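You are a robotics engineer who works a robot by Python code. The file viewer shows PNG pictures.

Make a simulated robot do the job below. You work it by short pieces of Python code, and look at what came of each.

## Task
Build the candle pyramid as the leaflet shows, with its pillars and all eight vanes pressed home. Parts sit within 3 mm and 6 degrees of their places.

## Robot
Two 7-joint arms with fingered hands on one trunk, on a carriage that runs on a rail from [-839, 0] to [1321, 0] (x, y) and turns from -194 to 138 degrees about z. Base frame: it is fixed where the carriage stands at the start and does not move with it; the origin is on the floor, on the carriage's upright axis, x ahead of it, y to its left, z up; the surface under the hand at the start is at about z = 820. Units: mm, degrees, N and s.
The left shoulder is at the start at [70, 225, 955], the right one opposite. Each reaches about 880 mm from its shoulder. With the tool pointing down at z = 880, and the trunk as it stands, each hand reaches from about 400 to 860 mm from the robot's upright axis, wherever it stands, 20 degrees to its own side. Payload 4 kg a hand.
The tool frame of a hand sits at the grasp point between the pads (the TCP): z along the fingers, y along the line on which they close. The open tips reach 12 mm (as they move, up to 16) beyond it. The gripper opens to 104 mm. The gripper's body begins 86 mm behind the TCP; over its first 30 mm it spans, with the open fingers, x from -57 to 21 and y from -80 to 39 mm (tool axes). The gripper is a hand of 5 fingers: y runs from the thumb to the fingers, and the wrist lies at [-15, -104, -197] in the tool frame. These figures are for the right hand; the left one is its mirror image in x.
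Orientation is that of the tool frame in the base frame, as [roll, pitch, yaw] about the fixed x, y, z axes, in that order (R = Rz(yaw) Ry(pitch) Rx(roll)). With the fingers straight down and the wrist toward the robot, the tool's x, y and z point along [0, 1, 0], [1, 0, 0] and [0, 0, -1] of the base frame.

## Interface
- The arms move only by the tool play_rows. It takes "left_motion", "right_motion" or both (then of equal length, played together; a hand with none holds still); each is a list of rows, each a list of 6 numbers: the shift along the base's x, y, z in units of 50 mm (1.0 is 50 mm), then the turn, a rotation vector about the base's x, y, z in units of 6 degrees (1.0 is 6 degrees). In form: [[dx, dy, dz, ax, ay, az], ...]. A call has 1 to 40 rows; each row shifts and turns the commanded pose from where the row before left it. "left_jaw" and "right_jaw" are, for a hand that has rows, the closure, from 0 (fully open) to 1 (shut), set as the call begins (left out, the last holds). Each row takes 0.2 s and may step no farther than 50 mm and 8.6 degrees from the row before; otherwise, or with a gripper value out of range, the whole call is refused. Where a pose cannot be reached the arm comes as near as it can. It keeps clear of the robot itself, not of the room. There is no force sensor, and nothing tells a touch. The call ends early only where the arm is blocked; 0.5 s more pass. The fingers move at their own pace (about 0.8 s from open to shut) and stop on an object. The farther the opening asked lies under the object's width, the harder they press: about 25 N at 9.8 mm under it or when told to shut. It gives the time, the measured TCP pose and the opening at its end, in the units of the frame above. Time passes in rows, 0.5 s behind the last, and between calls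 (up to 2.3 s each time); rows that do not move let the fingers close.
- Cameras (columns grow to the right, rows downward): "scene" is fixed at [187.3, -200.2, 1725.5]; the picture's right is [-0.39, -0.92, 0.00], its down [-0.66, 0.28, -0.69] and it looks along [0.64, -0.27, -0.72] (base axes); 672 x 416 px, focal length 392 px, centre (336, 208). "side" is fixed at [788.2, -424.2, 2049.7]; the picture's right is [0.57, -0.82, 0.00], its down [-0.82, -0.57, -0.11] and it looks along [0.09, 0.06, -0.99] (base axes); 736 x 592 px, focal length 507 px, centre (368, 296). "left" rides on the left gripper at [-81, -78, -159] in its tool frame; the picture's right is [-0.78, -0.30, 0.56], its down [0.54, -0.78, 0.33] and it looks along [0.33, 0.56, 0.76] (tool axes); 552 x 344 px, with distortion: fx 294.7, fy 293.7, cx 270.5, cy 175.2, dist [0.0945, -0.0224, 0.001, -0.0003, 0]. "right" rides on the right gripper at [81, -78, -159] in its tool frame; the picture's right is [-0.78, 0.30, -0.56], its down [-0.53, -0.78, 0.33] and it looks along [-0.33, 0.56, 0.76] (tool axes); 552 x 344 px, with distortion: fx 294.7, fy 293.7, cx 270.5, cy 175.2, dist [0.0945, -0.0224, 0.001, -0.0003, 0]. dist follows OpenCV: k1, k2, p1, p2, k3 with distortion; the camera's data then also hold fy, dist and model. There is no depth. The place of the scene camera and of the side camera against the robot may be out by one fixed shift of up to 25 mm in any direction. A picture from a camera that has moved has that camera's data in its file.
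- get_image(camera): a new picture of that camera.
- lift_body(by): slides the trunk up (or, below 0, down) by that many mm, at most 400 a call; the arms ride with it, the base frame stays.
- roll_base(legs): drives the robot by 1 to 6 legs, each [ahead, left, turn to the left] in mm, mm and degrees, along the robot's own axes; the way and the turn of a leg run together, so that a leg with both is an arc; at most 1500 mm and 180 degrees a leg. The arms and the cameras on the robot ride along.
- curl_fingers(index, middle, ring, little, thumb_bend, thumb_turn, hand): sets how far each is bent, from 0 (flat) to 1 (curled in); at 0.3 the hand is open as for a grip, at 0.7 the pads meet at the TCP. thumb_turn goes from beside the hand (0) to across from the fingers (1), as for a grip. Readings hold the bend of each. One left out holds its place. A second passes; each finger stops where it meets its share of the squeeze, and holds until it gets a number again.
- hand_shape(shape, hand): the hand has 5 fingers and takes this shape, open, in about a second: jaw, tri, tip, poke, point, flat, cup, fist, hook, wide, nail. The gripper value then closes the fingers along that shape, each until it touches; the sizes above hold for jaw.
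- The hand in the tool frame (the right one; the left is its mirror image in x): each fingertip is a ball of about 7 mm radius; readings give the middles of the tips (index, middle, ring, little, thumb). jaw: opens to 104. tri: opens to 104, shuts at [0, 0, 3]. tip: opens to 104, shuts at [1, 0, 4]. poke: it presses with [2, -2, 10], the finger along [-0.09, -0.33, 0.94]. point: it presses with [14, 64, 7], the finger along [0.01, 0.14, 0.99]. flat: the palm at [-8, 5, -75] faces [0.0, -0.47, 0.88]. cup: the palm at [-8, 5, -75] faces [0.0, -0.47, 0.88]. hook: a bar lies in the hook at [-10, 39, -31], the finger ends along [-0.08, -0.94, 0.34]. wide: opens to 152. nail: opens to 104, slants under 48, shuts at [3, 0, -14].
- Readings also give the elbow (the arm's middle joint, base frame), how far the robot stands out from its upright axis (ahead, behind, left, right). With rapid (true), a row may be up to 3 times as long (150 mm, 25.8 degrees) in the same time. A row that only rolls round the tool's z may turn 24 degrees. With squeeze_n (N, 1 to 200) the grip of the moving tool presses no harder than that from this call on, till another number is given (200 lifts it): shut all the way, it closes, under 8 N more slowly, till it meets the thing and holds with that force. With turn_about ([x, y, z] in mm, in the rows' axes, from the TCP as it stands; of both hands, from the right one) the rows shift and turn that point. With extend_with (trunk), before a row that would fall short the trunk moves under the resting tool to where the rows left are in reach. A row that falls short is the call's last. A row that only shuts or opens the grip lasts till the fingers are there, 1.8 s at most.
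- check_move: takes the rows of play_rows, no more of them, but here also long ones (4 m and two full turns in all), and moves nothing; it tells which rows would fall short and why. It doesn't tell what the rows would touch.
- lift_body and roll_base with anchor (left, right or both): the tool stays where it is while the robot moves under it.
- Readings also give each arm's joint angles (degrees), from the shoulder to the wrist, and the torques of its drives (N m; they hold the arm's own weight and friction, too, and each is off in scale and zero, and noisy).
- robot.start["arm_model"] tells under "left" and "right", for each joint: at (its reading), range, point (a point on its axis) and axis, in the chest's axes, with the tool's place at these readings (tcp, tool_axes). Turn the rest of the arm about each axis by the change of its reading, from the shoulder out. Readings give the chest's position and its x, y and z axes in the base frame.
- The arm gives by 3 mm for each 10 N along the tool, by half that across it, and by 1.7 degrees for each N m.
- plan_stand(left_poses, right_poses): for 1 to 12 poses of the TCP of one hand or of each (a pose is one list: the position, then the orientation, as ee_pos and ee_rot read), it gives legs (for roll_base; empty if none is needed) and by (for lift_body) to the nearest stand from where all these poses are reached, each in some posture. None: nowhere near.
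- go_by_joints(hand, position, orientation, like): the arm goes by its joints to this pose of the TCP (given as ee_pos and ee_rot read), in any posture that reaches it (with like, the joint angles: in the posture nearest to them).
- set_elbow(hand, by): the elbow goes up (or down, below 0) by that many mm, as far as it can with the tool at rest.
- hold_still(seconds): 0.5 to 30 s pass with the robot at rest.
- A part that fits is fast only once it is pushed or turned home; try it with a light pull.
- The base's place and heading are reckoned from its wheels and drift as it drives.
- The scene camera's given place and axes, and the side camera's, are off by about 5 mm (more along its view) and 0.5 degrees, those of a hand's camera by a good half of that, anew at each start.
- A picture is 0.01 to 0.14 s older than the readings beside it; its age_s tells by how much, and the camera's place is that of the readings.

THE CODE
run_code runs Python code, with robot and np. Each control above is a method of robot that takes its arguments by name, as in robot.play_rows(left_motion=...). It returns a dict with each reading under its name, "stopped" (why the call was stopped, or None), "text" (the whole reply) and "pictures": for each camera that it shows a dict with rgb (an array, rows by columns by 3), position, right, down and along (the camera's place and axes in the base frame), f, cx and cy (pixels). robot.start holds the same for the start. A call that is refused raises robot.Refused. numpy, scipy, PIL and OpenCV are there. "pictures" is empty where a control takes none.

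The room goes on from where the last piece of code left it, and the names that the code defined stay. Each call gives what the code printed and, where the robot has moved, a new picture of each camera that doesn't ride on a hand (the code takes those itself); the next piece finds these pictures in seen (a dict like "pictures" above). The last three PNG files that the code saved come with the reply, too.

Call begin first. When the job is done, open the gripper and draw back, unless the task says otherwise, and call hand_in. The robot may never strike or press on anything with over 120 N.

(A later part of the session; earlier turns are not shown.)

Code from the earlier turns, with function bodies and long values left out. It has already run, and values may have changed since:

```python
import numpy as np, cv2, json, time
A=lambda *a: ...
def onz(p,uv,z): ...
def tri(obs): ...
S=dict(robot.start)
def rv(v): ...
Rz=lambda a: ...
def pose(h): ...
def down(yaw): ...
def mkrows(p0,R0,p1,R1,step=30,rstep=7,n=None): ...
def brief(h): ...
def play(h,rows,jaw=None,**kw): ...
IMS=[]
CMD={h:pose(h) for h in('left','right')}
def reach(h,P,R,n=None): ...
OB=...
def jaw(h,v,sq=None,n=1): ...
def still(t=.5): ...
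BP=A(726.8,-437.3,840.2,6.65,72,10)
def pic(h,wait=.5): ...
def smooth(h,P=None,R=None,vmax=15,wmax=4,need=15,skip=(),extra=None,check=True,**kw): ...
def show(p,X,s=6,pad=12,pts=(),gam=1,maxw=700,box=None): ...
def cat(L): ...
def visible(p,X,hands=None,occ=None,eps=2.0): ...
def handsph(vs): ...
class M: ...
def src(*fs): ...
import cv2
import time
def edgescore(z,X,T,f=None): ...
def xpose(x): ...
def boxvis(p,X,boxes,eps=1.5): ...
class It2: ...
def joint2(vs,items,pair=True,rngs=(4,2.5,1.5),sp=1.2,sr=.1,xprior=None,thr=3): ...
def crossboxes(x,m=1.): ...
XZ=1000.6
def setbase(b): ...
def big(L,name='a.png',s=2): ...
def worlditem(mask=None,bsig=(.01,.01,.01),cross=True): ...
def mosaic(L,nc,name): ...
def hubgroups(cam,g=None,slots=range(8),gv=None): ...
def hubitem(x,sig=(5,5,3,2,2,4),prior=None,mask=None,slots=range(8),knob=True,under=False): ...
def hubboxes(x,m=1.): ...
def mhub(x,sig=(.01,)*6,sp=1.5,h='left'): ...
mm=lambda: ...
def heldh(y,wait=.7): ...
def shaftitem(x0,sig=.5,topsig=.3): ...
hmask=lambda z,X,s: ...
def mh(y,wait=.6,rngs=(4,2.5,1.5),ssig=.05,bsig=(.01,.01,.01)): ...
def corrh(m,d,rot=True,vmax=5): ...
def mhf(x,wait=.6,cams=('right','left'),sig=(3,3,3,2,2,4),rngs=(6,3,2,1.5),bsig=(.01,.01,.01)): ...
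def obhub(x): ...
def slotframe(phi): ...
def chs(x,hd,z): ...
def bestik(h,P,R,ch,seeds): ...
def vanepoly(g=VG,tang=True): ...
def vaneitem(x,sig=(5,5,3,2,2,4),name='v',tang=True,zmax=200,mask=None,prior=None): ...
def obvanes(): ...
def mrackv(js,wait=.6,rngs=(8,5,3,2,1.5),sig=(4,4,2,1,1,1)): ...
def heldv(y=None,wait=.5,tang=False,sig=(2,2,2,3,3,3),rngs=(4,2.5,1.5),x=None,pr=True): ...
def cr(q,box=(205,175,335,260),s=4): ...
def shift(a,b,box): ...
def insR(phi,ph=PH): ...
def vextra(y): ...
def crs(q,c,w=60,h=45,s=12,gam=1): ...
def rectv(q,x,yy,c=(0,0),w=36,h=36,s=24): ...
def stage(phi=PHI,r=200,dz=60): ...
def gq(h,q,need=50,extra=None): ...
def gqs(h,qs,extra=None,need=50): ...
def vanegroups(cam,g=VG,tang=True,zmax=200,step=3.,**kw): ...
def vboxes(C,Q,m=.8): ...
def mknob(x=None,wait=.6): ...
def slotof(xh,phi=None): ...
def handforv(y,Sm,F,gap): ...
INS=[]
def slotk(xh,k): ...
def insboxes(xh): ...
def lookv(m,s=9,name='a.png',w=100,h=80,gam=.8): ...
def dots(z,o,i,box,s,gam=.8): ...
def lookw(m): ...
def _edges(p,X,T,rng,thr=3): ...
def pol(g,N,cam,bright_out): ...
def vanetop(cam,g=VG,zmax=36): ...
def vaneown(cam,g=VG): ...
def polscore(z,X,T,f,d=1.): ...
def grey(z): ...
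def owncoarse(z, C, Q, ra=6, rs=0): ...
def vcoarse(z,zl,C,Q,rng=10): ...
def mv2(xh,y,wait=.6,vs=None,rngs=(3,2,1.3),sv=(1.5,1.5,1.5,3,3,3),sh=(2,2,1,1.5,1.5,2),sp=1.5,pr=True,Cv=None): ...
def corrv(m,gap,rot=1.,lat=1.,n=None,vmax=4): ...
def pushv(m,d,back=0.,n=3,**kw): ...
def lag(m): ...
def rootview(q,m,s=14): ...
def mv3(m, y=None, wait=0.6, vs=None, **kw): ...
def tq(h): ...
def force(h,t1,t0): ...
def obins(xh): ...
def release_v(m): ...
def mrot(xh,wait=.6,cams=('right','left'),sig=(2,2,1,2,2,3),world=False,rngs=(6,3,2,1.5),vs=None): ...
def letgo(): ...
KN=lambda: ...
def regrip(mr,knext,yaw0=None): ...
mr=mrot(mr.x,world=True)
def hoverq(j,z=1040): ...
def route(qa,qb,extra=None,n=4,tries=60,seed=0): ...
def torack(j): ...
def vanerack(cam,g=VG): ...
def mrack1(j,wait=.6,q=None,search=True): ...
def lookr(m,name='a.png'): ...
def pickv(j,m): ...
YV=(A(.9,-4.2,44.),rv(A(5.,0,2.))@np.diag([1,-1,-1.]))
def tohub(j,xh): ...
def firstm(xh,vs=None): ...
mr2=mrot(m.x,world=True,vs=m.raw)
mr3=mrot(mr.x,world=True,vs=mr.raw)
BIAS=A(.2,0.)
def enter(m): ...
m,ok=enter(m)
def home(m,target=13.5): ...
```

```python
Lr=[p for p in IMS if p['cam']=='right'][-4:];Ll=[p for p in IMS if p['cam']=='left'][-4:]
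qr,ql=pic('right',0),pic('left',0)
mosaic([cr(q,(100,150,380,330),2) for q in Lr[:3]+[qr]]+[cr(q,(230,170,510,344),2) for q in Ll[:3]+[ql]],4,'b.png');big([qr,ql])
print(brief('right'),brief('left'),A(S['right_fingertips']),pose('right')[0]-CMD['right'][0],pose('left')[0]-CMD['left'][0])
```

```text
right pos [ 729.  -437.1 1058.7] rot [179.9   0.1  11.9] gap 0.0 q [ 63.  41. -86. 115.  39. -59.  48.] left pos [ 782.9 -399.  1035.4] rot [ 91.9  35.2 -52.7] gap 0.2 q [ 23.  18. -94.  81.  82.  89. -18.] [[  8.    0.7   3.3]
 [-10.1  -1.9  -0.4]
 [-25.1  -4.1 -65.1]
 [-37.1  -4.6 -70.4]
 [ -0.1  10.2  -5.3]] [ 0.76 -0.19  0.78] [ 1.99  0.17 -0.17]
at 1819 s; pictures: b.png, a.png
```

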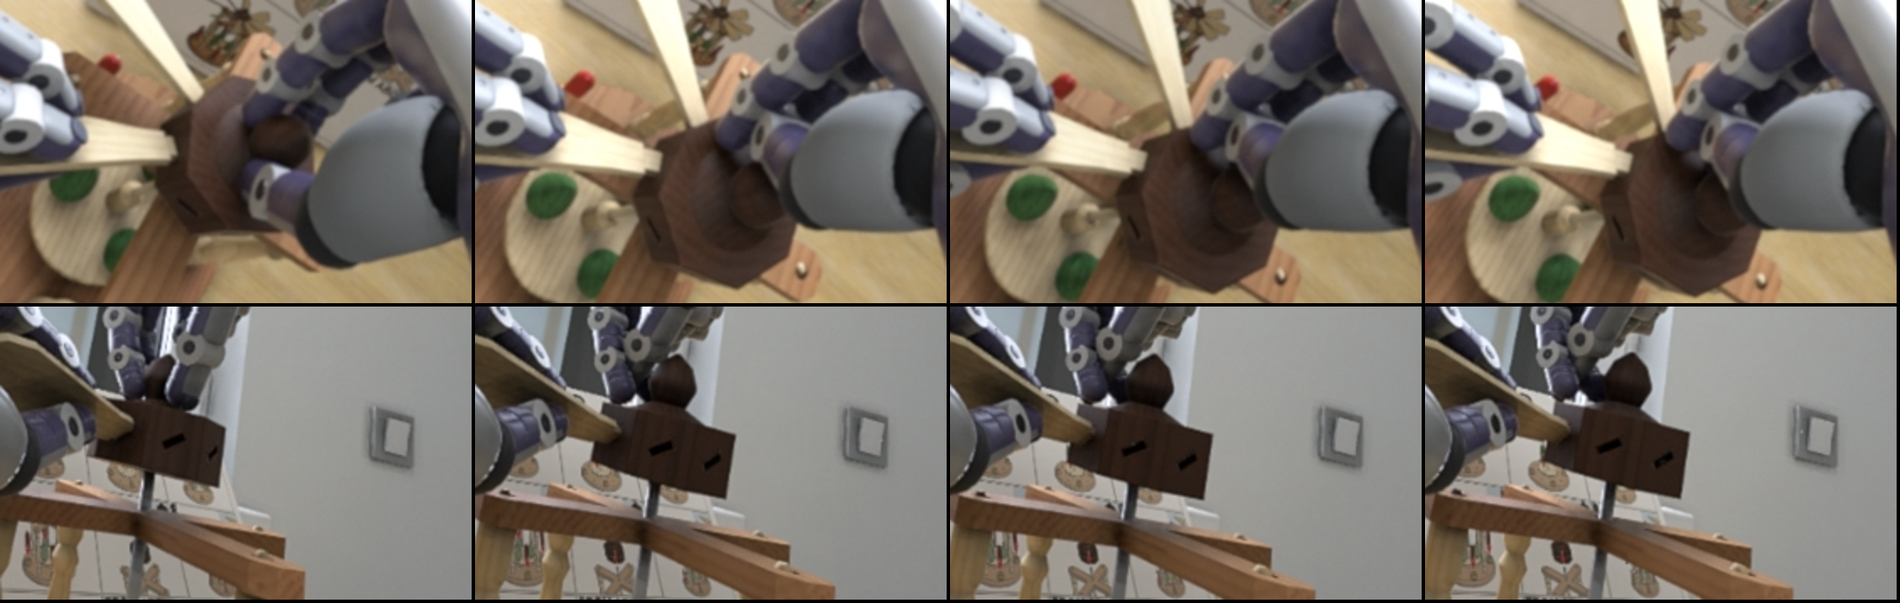

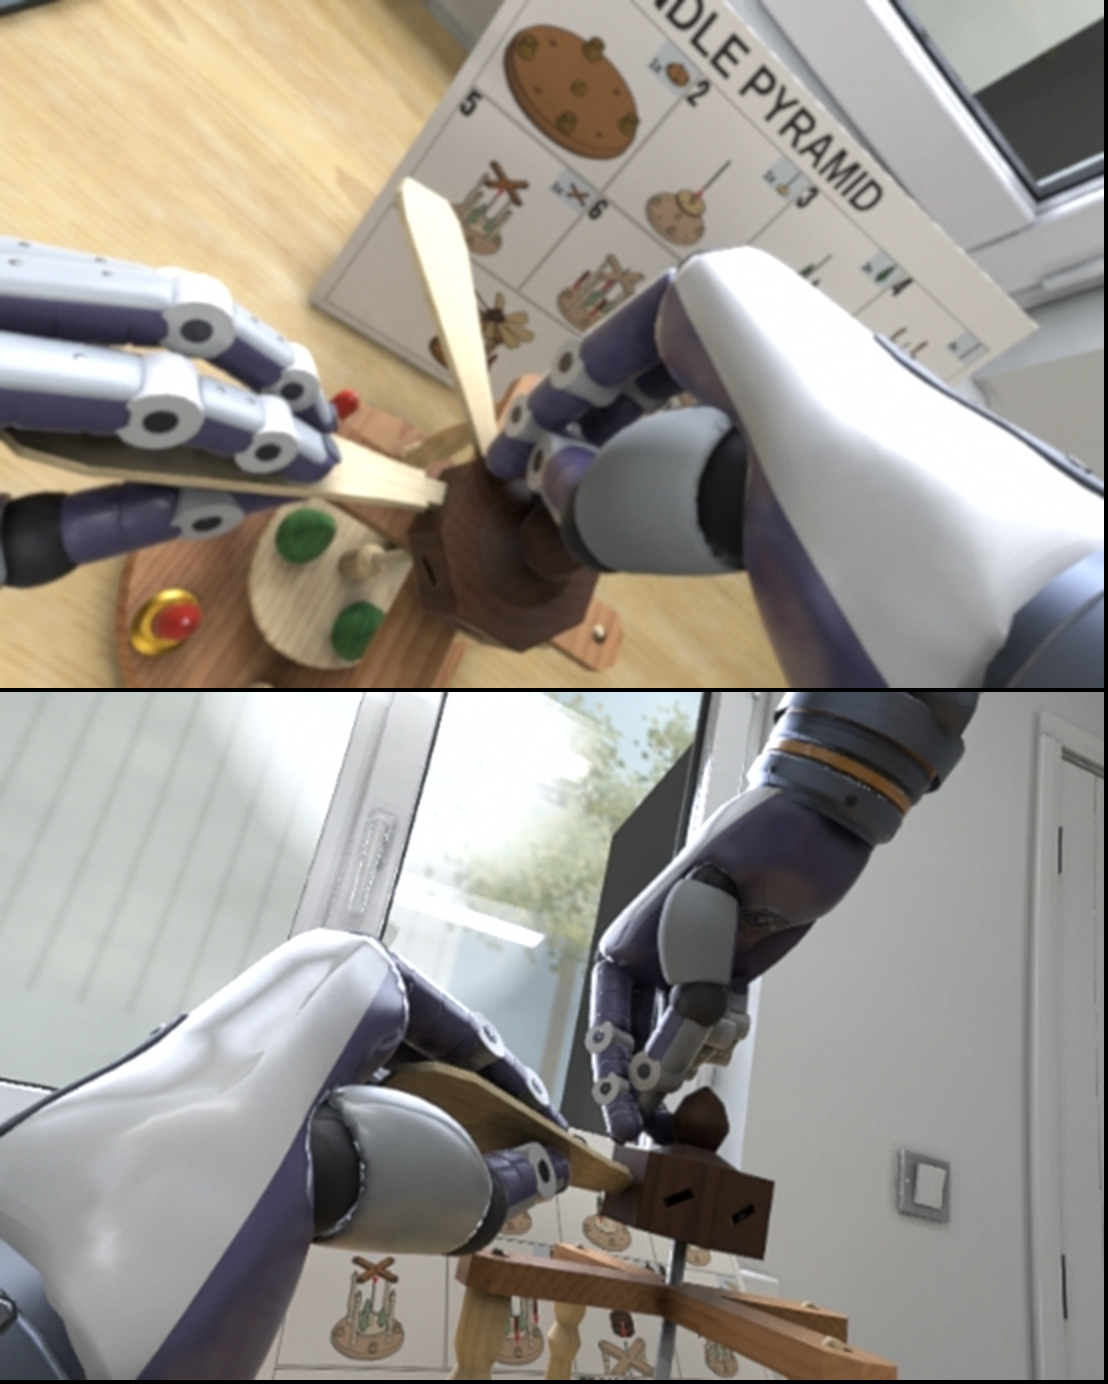

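```python
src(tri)
def hubcoarse(vs,x,dxy=8,dyaw=22,masks=None):
    fs=[cv2.GaussianBlur(np.asarray(z['rgb']).astype(np.float32),(0,0),.7) for z in vs];out=[];hs=handsph(vs)
    for yw in np.arange(-dyaw,dyaw+.1,3):
        xx=x.copy();xx[5]+=yw;C,Q=xpose(xx);L=[]
        for z in vs:
            X,T=cat(hubgroups(Q.T@(z['position']-C)));X=X@Q.T+C;T=T@Q.T;v=visible(z,X,np.vstack(hs),occ=[]);L.append((X[v],T[v]))
        for dx in np.arange(-dxy,dxy+.1,1):
            for dy in np.arange(-dxy,dxy+.1,1):
                out.append((sum(np.minimum(edgescore(z,X+A(dx,dy,0),T,f),30).mean() for z,f,(X,T) in zip(vs,fs,L)),dx,dy,yw))
    out.sort(reverse=True);print(A(out[:3]));x=x.copy();x[:2]+=out[0][1:3];x[5]+=out[0][3];return x
k1=onz(qr,A(260,277.),1046.5);print(k1)
x=hubcoarse([qr,ql],A(k1[0],k1[1],1046.5,0,0,-120))
H=hubitem(x,(3,3,2,3,3,3),slots=[k for k in range(8) if k not in (2,3)]);H.occ=[]
vs,o=joint2([qr,ql],[H],rngs=(6,3,2,1.5),sp=1,sr=.15,thr=2);print(o['h'],o['inl'],o['D'])
mosaic([dots(vs[0],o,0,(150,190,330,340),6),dots(vs[1],o,1,(250,170,430,320),6)],2,'a.png')
```

```text
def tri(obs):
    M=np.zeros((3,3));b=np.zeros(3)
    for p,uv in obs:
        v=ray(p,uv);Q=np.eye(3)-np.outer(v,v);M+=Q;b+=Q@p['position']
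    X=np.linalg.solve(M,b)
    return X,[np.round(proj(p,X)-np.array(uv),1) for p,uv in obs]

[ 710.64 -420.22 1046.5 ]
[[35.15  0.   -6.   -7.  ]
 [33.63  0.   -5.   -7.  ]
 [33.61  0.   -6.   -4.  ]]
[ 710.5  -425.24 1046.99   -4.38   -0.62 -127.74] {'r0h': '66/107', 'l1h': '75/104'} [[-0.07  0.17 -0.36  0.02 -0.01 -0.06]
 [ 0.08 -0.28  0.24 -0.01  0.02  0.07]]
at 1819 s; pictures: a.png
```

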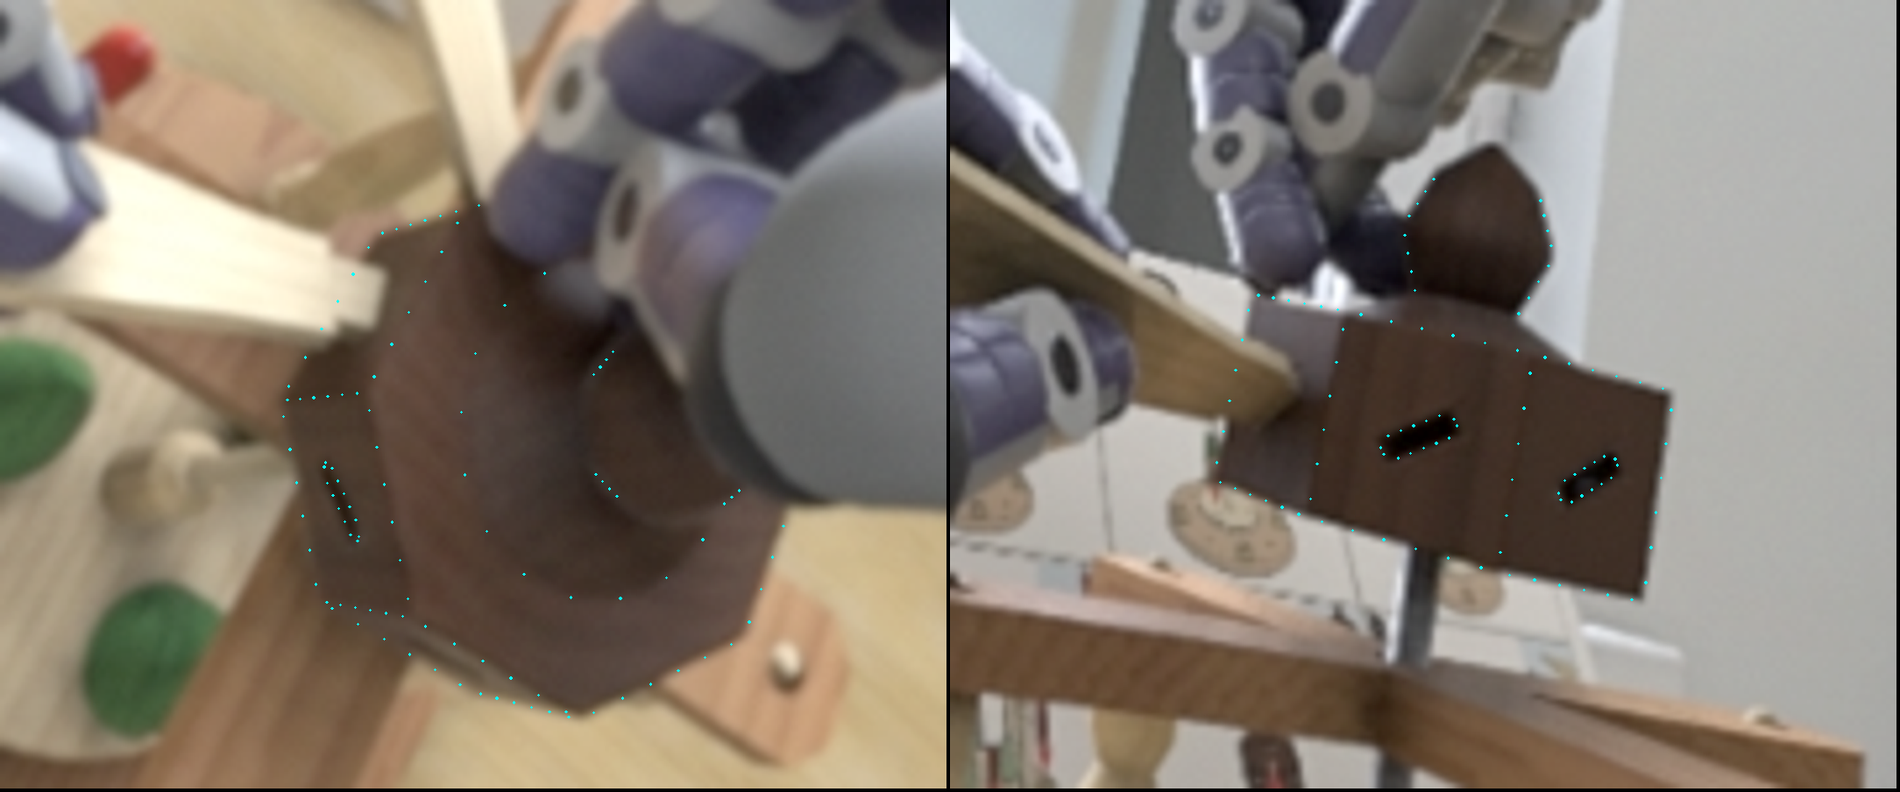

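```python
def frame6(x0,mask=None,sig=(10,10,3,3,3,8)):
    W=worlditem();x0=A(x0)   # x = base middle on the table (z offset), tilt, yaw
    def ps(x): Q=rv(A(x[3],x[4],0))@Rz(x[5]);return A(x[0],x[1],820.3+x[2])-Q@A(0,0,820.3),Q
    def loc(x,p):
        C,Q=ps(x);cam=Q.T@(p['position']-C);return W.local(A(0,0,0.),{'position':cam})
    def mk(z,X,s):
        C,Q=ps(s['w']);v=boxvis(z,X,[(C+Q@c,Q@q,h) for c,q,h in crossboxes(np.r_[0,0,XZ,0,0,0],-.3)],2.5)
        return v&mask(z,X,s) if mask else v
    I=It2('w',x0,local=loc,pose=ps,prior=lambda x:(x-x0)/A(sig),mask=mk,sig=.35,gate=.4);I.occ=[];I.ps=ps;return I
def framecoarse(vs,c,yaws=np.arange(-9,9.1,1.5),ds=np.arange(-4,4.1,1.),tl=(0,)):
    # c: where the middle of the cross is thought to be
    fs=[cv2.GaussianBlur(np.asarray(z['rgb']).astype(np.float32),(0,0),.9) for z in vs];hs=np.vstack(handsph(vs));out=[]
    for yw in yaws:
      for ta in tl:
       for tb in tl:
        x=A(0,0,0,ta,tb,BP[3]+yw);Q=rv(A(ta,tb,0))@Rz(x[5]);x[:2]=c[:2]-(Q@A(0,0,180))[:2];x[2]=100*np.radians(np.hypot(ta,tb));I=frame6(x);C,Q=I.ps(x);L=[]
        for z in vs:
            X,T=cat(I.local(x,z));X=X@Q.T+C;T=T@Q.T;v=visible(z,X,hs,occ=[]);L.append((X[v],T[v]))
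        for dx in ds:
            for dy in ds: out.append((sum(np.minimum(edgescore(z,X+A(dx,dy,0),T,f),30).mean() for z,f,(X,T) in zip(vs,fs,L)),*(x+A(dx,dy,0,0,0,0))))
    out.sort(reverse=True);print(A(out[:3]));return A(out[0][1:])
hx=o['h'].copy();C,Q=xpose(hx);t0=time.time()
xf=framecoarse([qr,ql],C+Q@A(0,0,-28),ds=np.arange(-3,3.1,1.5),tl=(-2,-1,0,1,2));print(time.time()-t0)
H=hubitem(hx,(3,3,2,3,3,3),slots=[k for k in range(8) if k not in (2,3)]);H.occ=[]
vs,o=joint2([qr,ql],[H,frame6(xf,hmask)],rngs=(6,3,2,1.5),sp=1,sr=.15,thr=2);print(o['h'],o['w'],o['inl'],o['D'])
mosaic([dots(vs[0],o,0,(40,170,330,344),4),dots(vs[1],o,1,(220,200,470,344),4)],2,'a.png')
```

```text
[[  18.24  712.31 -428.88    0.      0.      0.      5.54]
 [  17.85  713.81 -427.38    0.      0.      0.      5.54]
 [  17.65  713.81 -429.02    1.75   -1.      0.      5.54]]
31.93442463874817
[ 710.75 -424.75 1047.06   -4.37   -0.8  -127.6 ] [ 713.58 -427.91    0.7    -0.13   -0.38    6.17] {'r0h': '64/108', 'l1h': '81/104', 'r0w': '87/161', 'l1w': '100/124'} [[ 0.21  0.58 -0.6   0.13  0.15 -0.01]
 [-0.25 -0.65  0.51 -0.13 -0.14  0.02]]
at 1819 s; pictures: a.png
```

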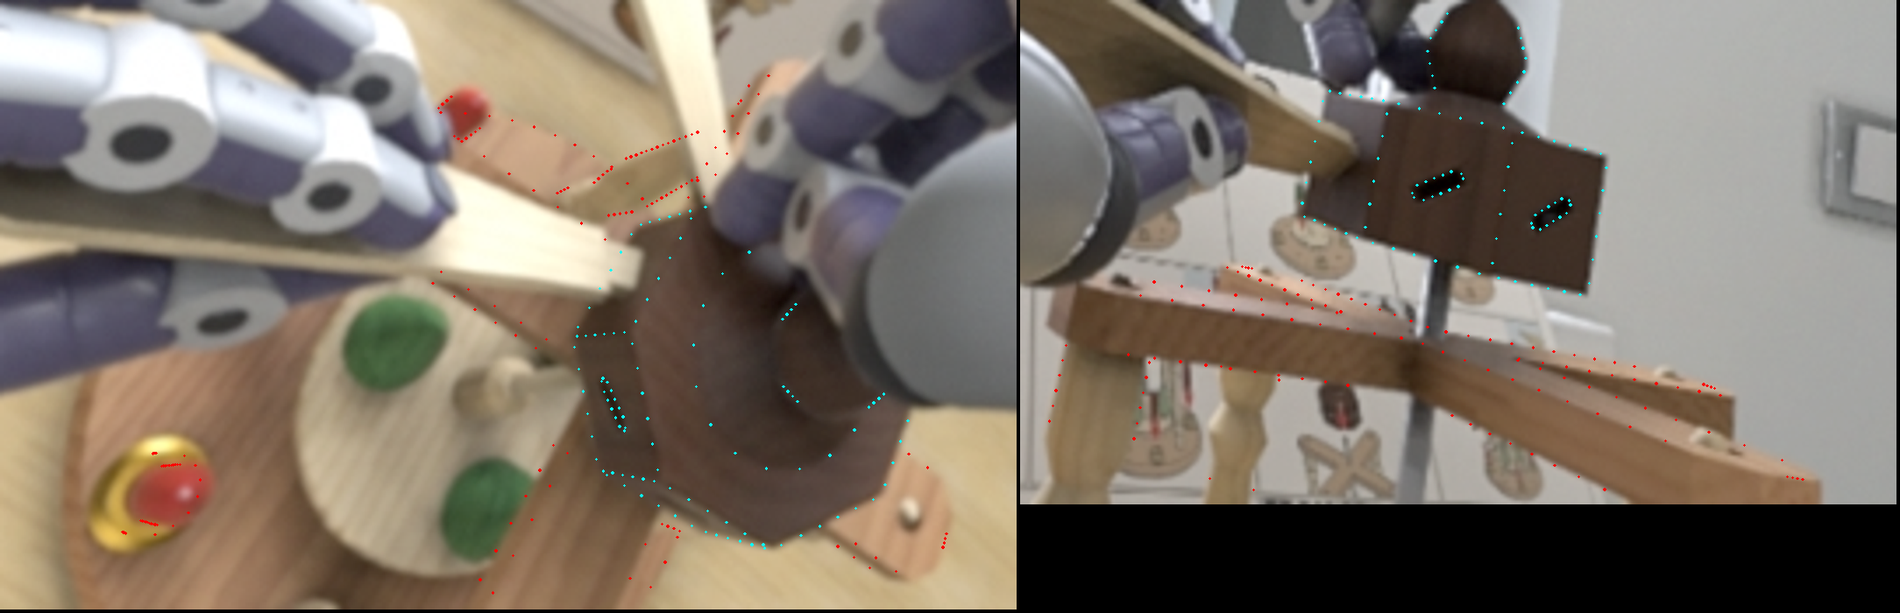

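```python
Rl=CMD['left'][1];ax=-(Rl@m.y[1])[:,2]*-1;print('vane axis guess',ax,np.degrees(np.arctan2(ax[1],ax[0])))
# vane axis from the right picture: two points on its middle line at slot height
a,b=onz(qr,A(192.5,236.),1034),onz(qr,A(155.,229.),1034);ax=(b-a)/np.linalg.norm(b-a);print(a,b,ax,np.degrees(np.arctan2(ax[1],ax[0])))
p0,R0=CMD['left'];play('left',mkrows(p0,R0,p0+ax*3,R0,n=3))
p0,R0=CMD['right'];play('right',mkrows(p0,R0,p0+R0@A(2,5,-4),R0,n=4))
smooth('right',CMD['right'][0]+CMD['right'][1]@A(1,3,-42),vmax=8,check=False)
qr,ql=pic('right',.6),pic('left',0);big([qr,ql])
```

```text
vane axis guess [0.83 0.55 0.05] 33.62099416363118
[ 759.87 -416.67 1034.  ] [ 780.19 -405.57 1034.  ] [0.88 0.48 0.  ] 28.64172054190877
at 1824 s; pictures: scene, side, a.png
```

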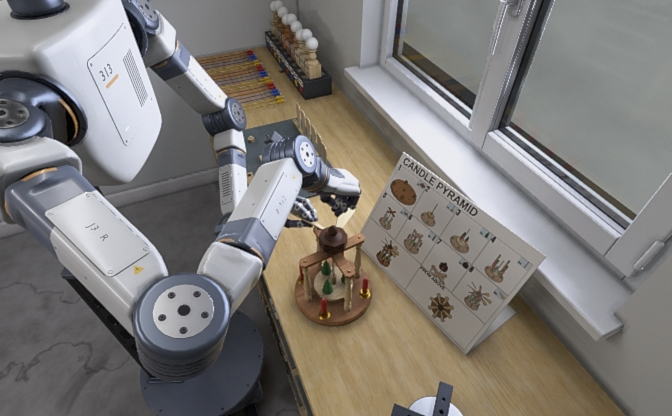

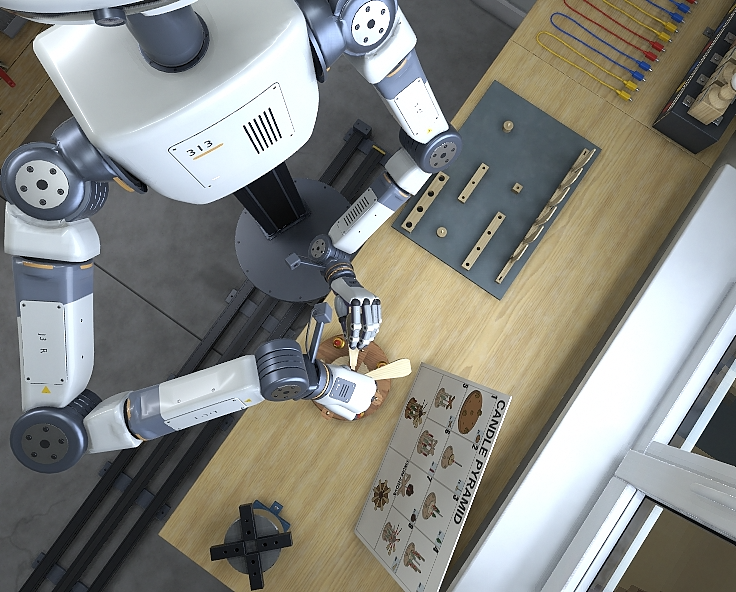

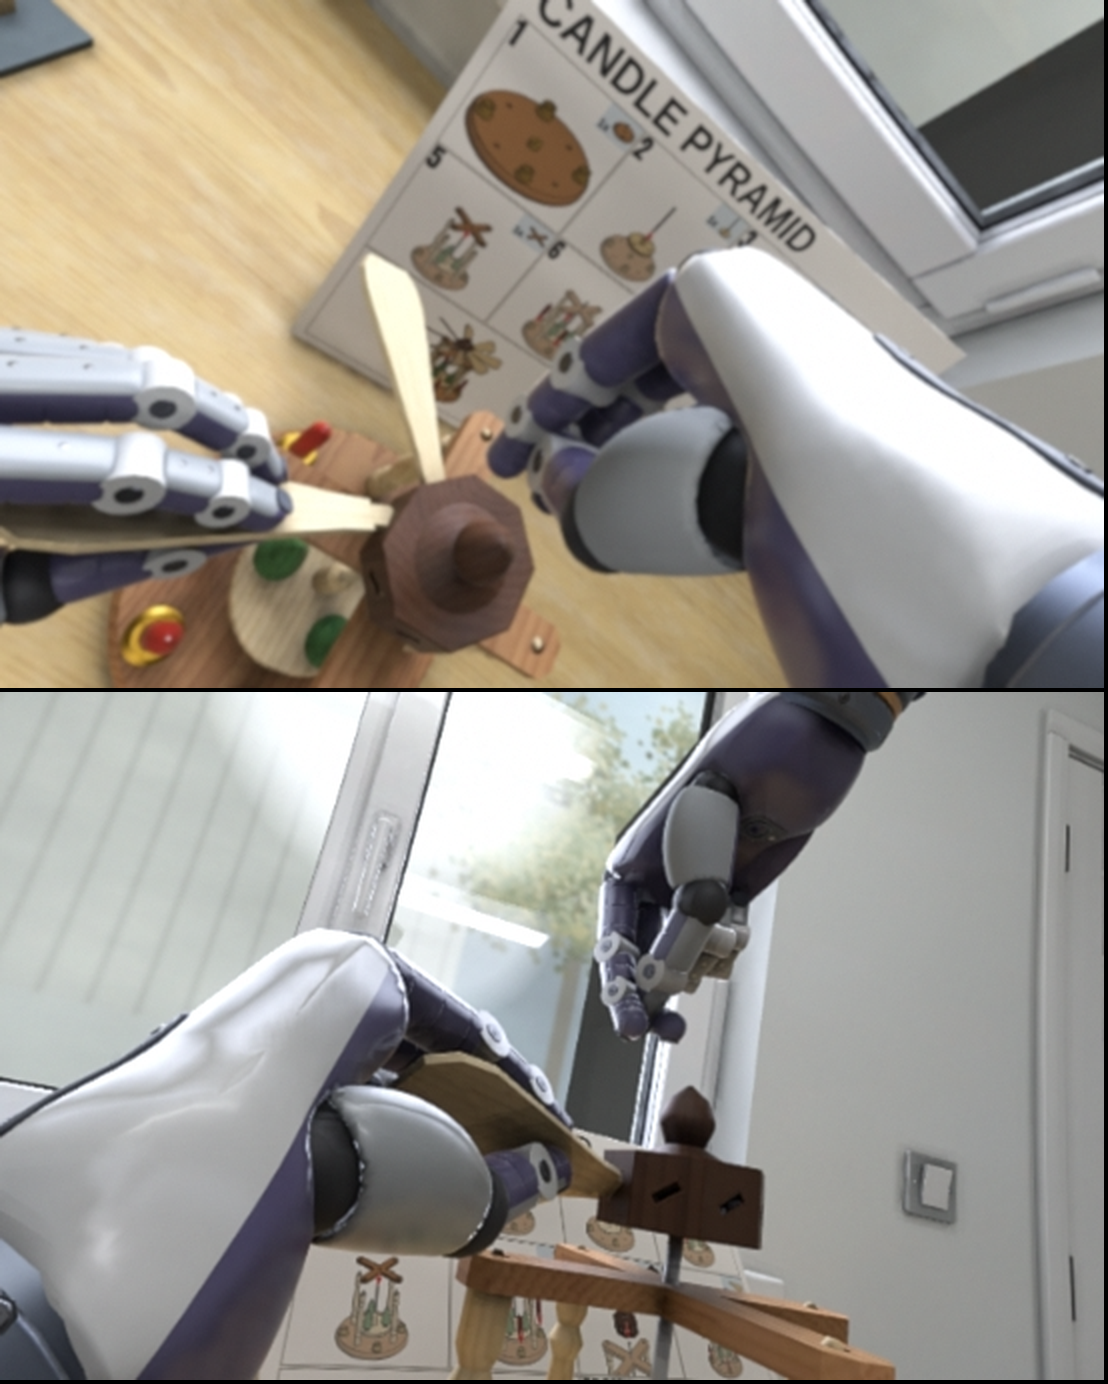

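```python
smooth('left',CMD['left'][0]+A(.92,.39,0)*8,vmax=2,check=False)
smooth('left',CMD['left'][0]+ax*20,vmax=6,check=False)
print(jaw('right',.55,sq=12,n=3),A(S['right_fingertips']))
qr,ql=pic('right',1),pic('left',0)
k1=onz(qr,A(230,280.),1046.5)
x=hubcoarse([qr,ql],A(714,-428,1046.5,0,2,-127.),dxy=4,dyaw=18)
H=hubitem(x,(3,3,2,3,3,3),slots=[k for k in range(8) if k not in (2,)]);H.occ=[]
vs,o=joint2([qr,ql],[H,frame6(A(713.6,-427.9,0,0,0,6.2),hmask)],rngs=(6,3,2,1.5),sp=1,sr=.15,thr=2);print(o['h'],o['w'],o['inl'],o['D'])
mosaic([dots(vs[0],o,0,(40,170,330,344),4),dots(vs[1],o,1,(200,170,470,344),4)],1,'a.png')
```

```text
44.2 [[  8.6  30.3   4.1]
 [ -9.4  29.5   3.8]
 [-25.2  -7.3 -54.7]
 [-35.9  -8.5 -61.9]
 [  0.1 -30.8   2.5]]
[[46.17  0.    0.   -6.  ]
 [44.81  1.    1.   -6.  ]
 [44.2   1.    0.   -3.  ]]
[ 714.9  -427.9  1046.37    1.54    2.08 -130.89] [ 713.56 -427.08    0.06   -0.02   -0.08    6.03] {'r0h': '79/120', 'l1h': '94/118', 'r0w': '105/235', 'l1w': '105/131'} [[ 0.59 -0.25 -0.43  0.06 -0.08 -0.06]
 [-0.68  0.23  0.46 -0.08  0.08  0.03]]
at 1831 s; pictures: scene, side, a.png
```

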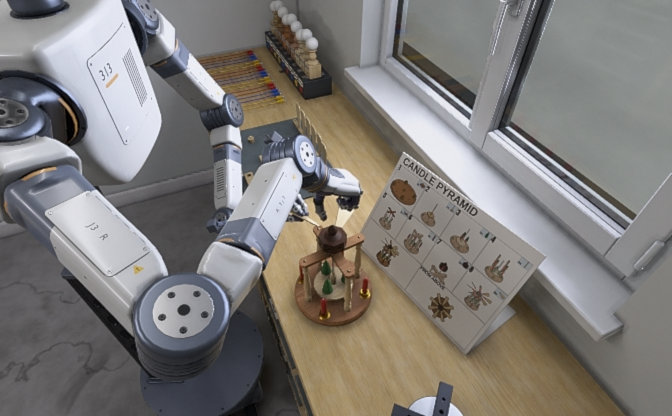

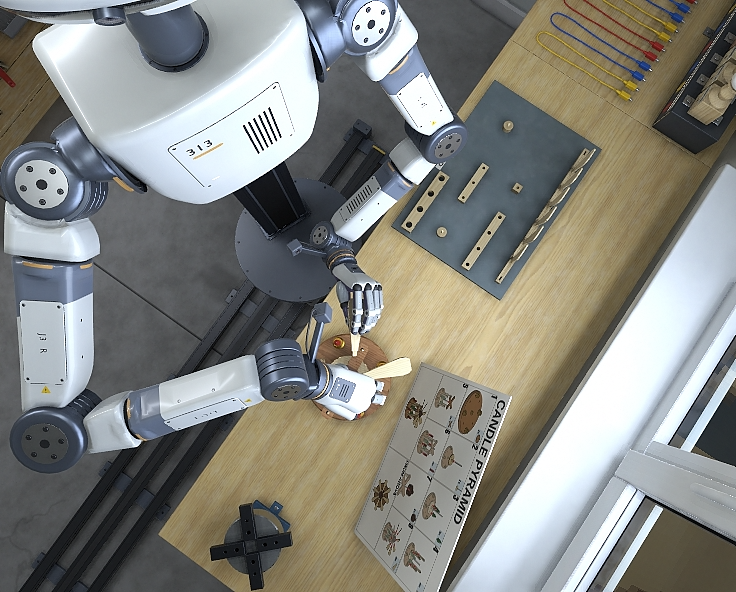

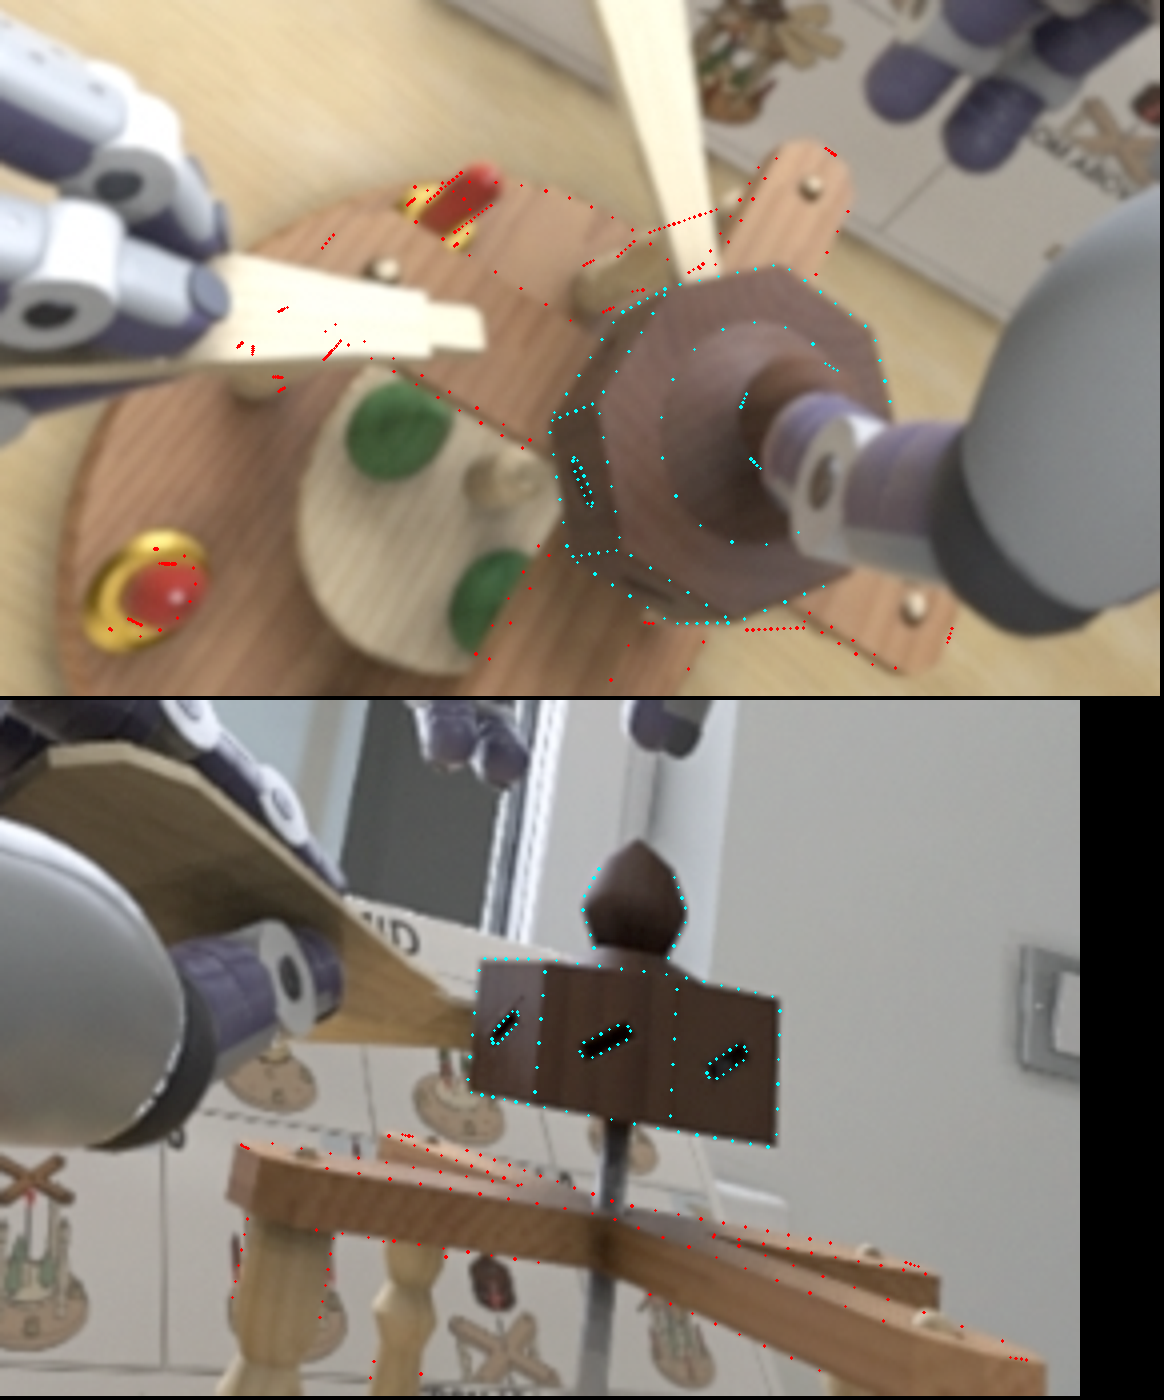

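```python
b=BP.copy();b[[0,1,3]]=o['w'][[0,1,5]];setbase(b);print(BP)
HX=o['h'].copy();HC_=A(BP[0],BP[1],1032.5);OB['knob']=('o',A(BP[0],BP[1],1062.5),np.eye(3),A(12,12,16.));obins(HX)
smooth('left',CMD['left'][0]+ax*45,vmax=12,check=False)
print(jaw('right',.68,sq=12,n=2),A(S['right_fingertips'])[[0,1,4]])
P,R=A(BP[0],BP[1],1100),down(-118);print(reach('right',P,R))
smooth('right',P,R,check=False);print(brief('right'))
def mrot(xh,wait=.6,cams=('right','left'),sig=(2,2,1,2,2,3),rngs=(6,3,2,1.5),vs=None,held=None):
    if vs is None: still(wait);vs=[pic(c,0) for c in cams]
    hb=[] if held is None else vboxes(vs[-1]['T'][0]+vs[-1]['T'][1]@held[0],vs[-1]['T'][1]@held[1],4)
    H=hubitem(xh,sig,slots=[k for k in range(8) if k not in INS],mask=lambda z,X,s:boxvis(z,X,insboxes(s['h'])+hb,.1));H.occ=[]
    W=worlditem(lambda z,X,s:hmask(z,X,s)&boxvis(z,X,insboxes(s['h'])+hb,.1),bsig=(.01,.01,.3))
    vs2,o=joint2(vs,[H,W],rngs=rngs,sp=1.5,sr=.15,thr=2,pair=len(vs)==2)
    m=M();m.x=o['h'];m.vs=vs2;m.raw=vs;m.o=o;m.T=vs2[0]['T'];C,Q=xpose(m.x);m.k=m.T[1].T@(C-m.T[0])
    print('hub',m.x.round(1),'top in tool',m.k.round(1),list(o['inl'].values()),'D',o['D'][:,:3].round(1).tolist(),'yaw %.1f'%o['w'][2]);return m
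def lookh(mr,name='a.png'): mosaic([show(v,np.vstack(list(mr.o['X'][i].values())),pad=10,maxw=900) for i,v in enumerate(mr.vs)],2,name)
mr=mrot(HX,held=YV);lookh(mr)
```

```text
[ 713.56 -427.08  840.2     6.03   72.     10.  ]
35.0 [[  9.   23.1   4.2]
 [ -9.   23.6   2.9]
 [  1.1 -25.    3.2]]
(True, 'every row is in reach\nright fingertips at the last pose, as now bent (base frame): [[710.0, -452.0, 1096.0], [694.0, -444.0, 1097.0], [694.0, -409.0, 1155.0], [685.0, -403.0, 1162.0], [725.0, -405.0, 1097.0]]')
right pos [ 710.6 -426.5 1100.3] rot [179.8   0.1 -28. ] gap 35.3 q [ 63.  34. -81. 120.  30. -94.  87.]
hub [ 715.3 -428.2 1046.5    1.2    2.2 -131.1] top in tool [ 3.8  0.2 54.1] ['63/101', '103/118', '121/173', '105/130'] D [[0.9, 0.7, -0.1], [0.4, 1.9, 0.4]] yaw 6.1
at 1837 s; pictures: scene, side, a.png
```

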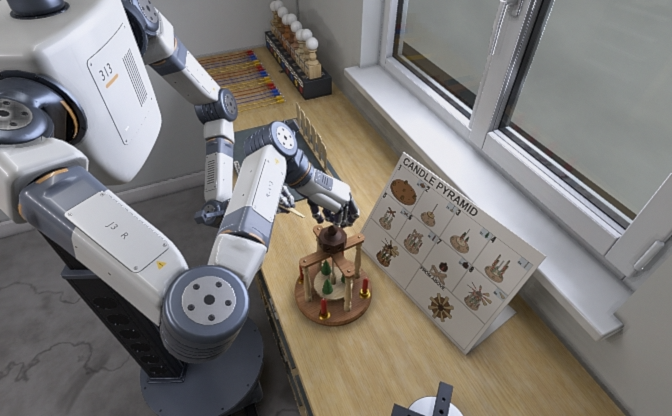

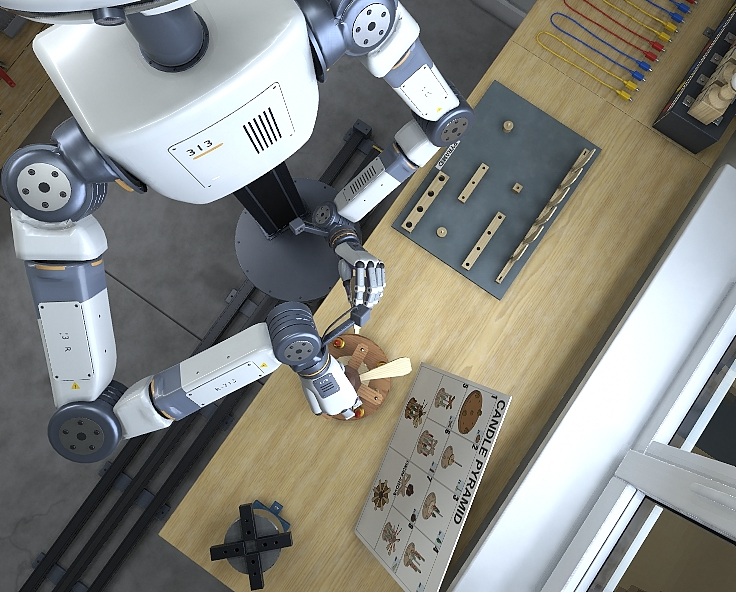

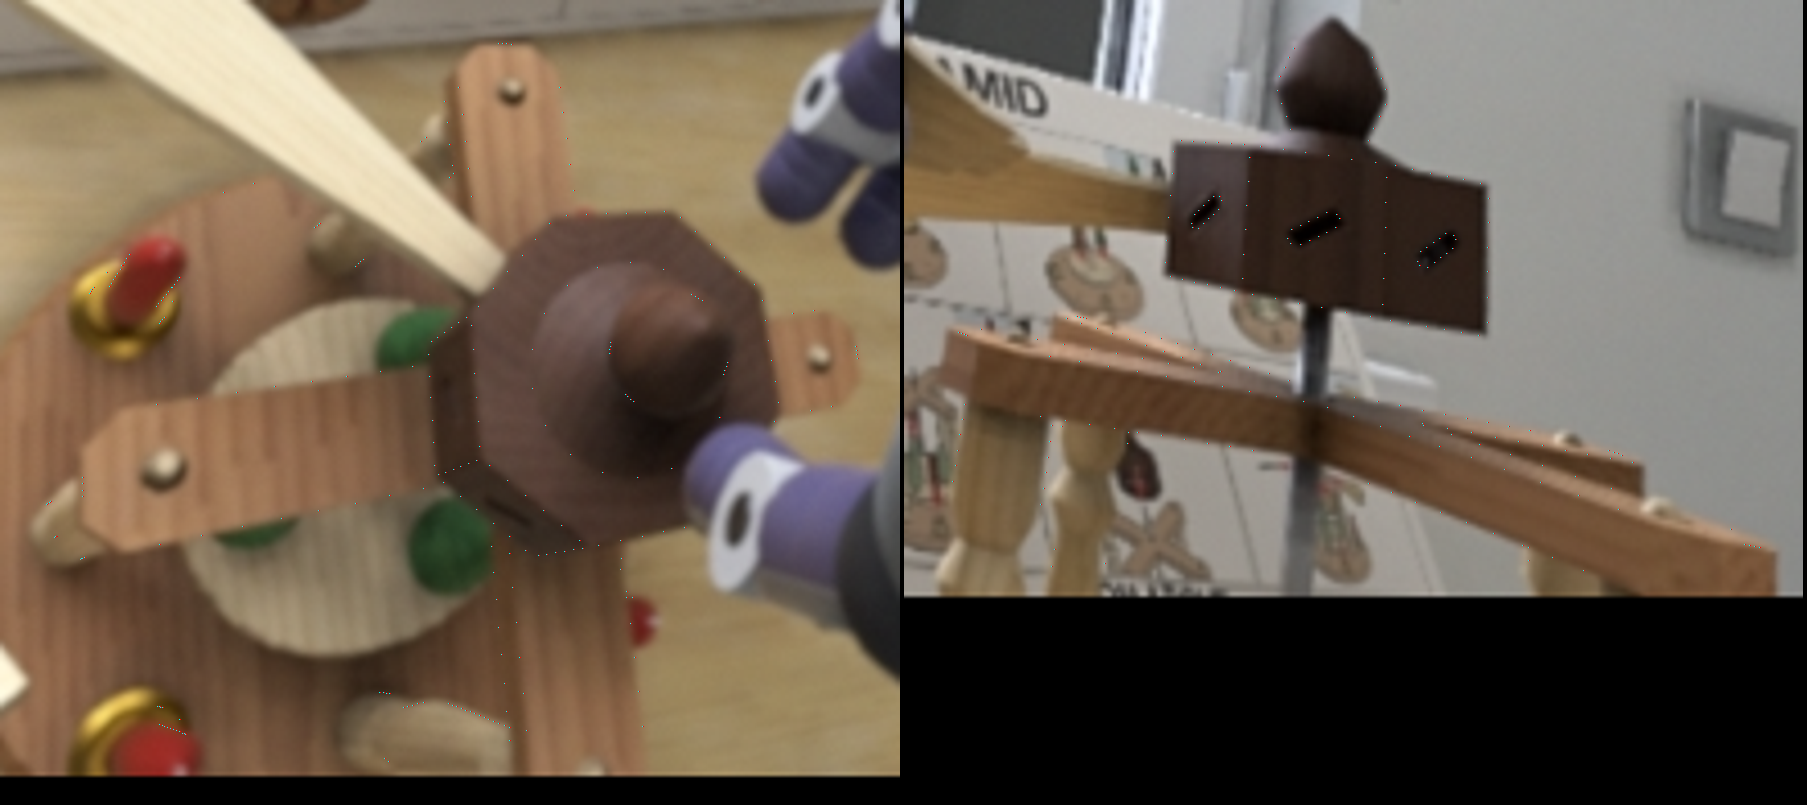

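```python
def tripod(mr,zt,n=None):
    T=mr.T;d=A(BP[0],BP[1],1046.5)-(T[0]+T[1]@A(0,-.5,zt));p0,R0=CMD['right']
    if np.linalg.norm(d)>5: smooth('right',p0+d,vmax=7,check=False)
    else: play('right',mkrows(p0,R0,p0+d,R0,n=3))
def rdown(d,n=3): p0,R0=CMD['right'];play('right',mkrows(p0,R0,p0+A(0,0,-d),R0,n=n))
tripod(mr,30);mr=mrot(mr.x,held=YV)
tripod(mr,15);mr=mrot(mr.x,held=YV);TQ0=tq('right');print(pose('right')[0]-CMD['right'][0])
for i in range(3):
    rdown(2.5);mr=mrot(mr.x,held=YV);print('   F',force('right',tq('right'),TQ0),'lag',pose('right')[0]-CMD['right'][0],A(S['right_fingertips'])[[0,1,4]].ravel())
mosaic([cr(mr.raw[0],(160,170,330,310),5),cr(mr.raw[1],(300,190,420,300),7)],2,'a.png')
```

```text
hub [ 715.4 -428.  1046.5    1.2    2.3 -131. ] top in tool [ 1.4  0.3 30.4] ['75/118', '96/117', '118/171', '101/130'] D [[1.2, 1.7, -0.0], [0.3, 1.6, 0.3]] yaw 6.2
hub [ 715.5 -428.1 1046.5    1.3    2.3 -131.1] top in tool [ 2.5 -1.  14.6] ['56/106', '94/110', '126/173', '103/130'] D [[-0.0, 1.4, 0.4], [0.4, 1.7, 0.3]] yaw 6.2
[-0.94  0.63  0.32]
hub [ 715.5 -428.1 1046.6    1.1    2.5 -131. ] top in tool [ 2.4 -0.9 12.9] ['56/109', '93/110', '117/174', '101/130'] D [[1.1, 0.8, 0.4], [0.3, 1.6, 0.3]] yaw 6.2
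   F [-0.58  0.44 -0.08] lag [-2.14  0.53  1.42] [  9.   23.1   4.2  -9.   23.6   2.9   1.1 -25.    3.2]
hub [ 715.2 -427.4 1046.5   -0.4    1.1 -130.8] top in tool [ 1.9 -1.3 11.4] ['63/105', '95/110', '112/173', '104/130'] D [[0.8, 1.3, 0.5], [-0.2, 1.8, 0.3]] yaw 6.2
   F [-0.49  0.74 -3.09] lag [-1.44  0.83  2.12] [  8.6  21.9   2.6  -8.7  21.6   3.8   0.2 -21.5   2.2]
hub [ 715.3 -427.7 1046.4   -0.3    1.2 -130.5] top in tool [ 1.9 -1.1 11.2] ['59/106', '87/110', '123/173', '101/130'] D [[1.0, 1.4, 0.4], [0.1, 1.6, 0.2]] yaw 6.2
   F [-0.89  1.88 -5.67] lag [-1.44  0.63  4.52] [  8.6  21.9   2.6  -7.4  22.5   2.9   0.  -21.7   1.4]
at 1846 s; pictures: scene, side, a.png
```

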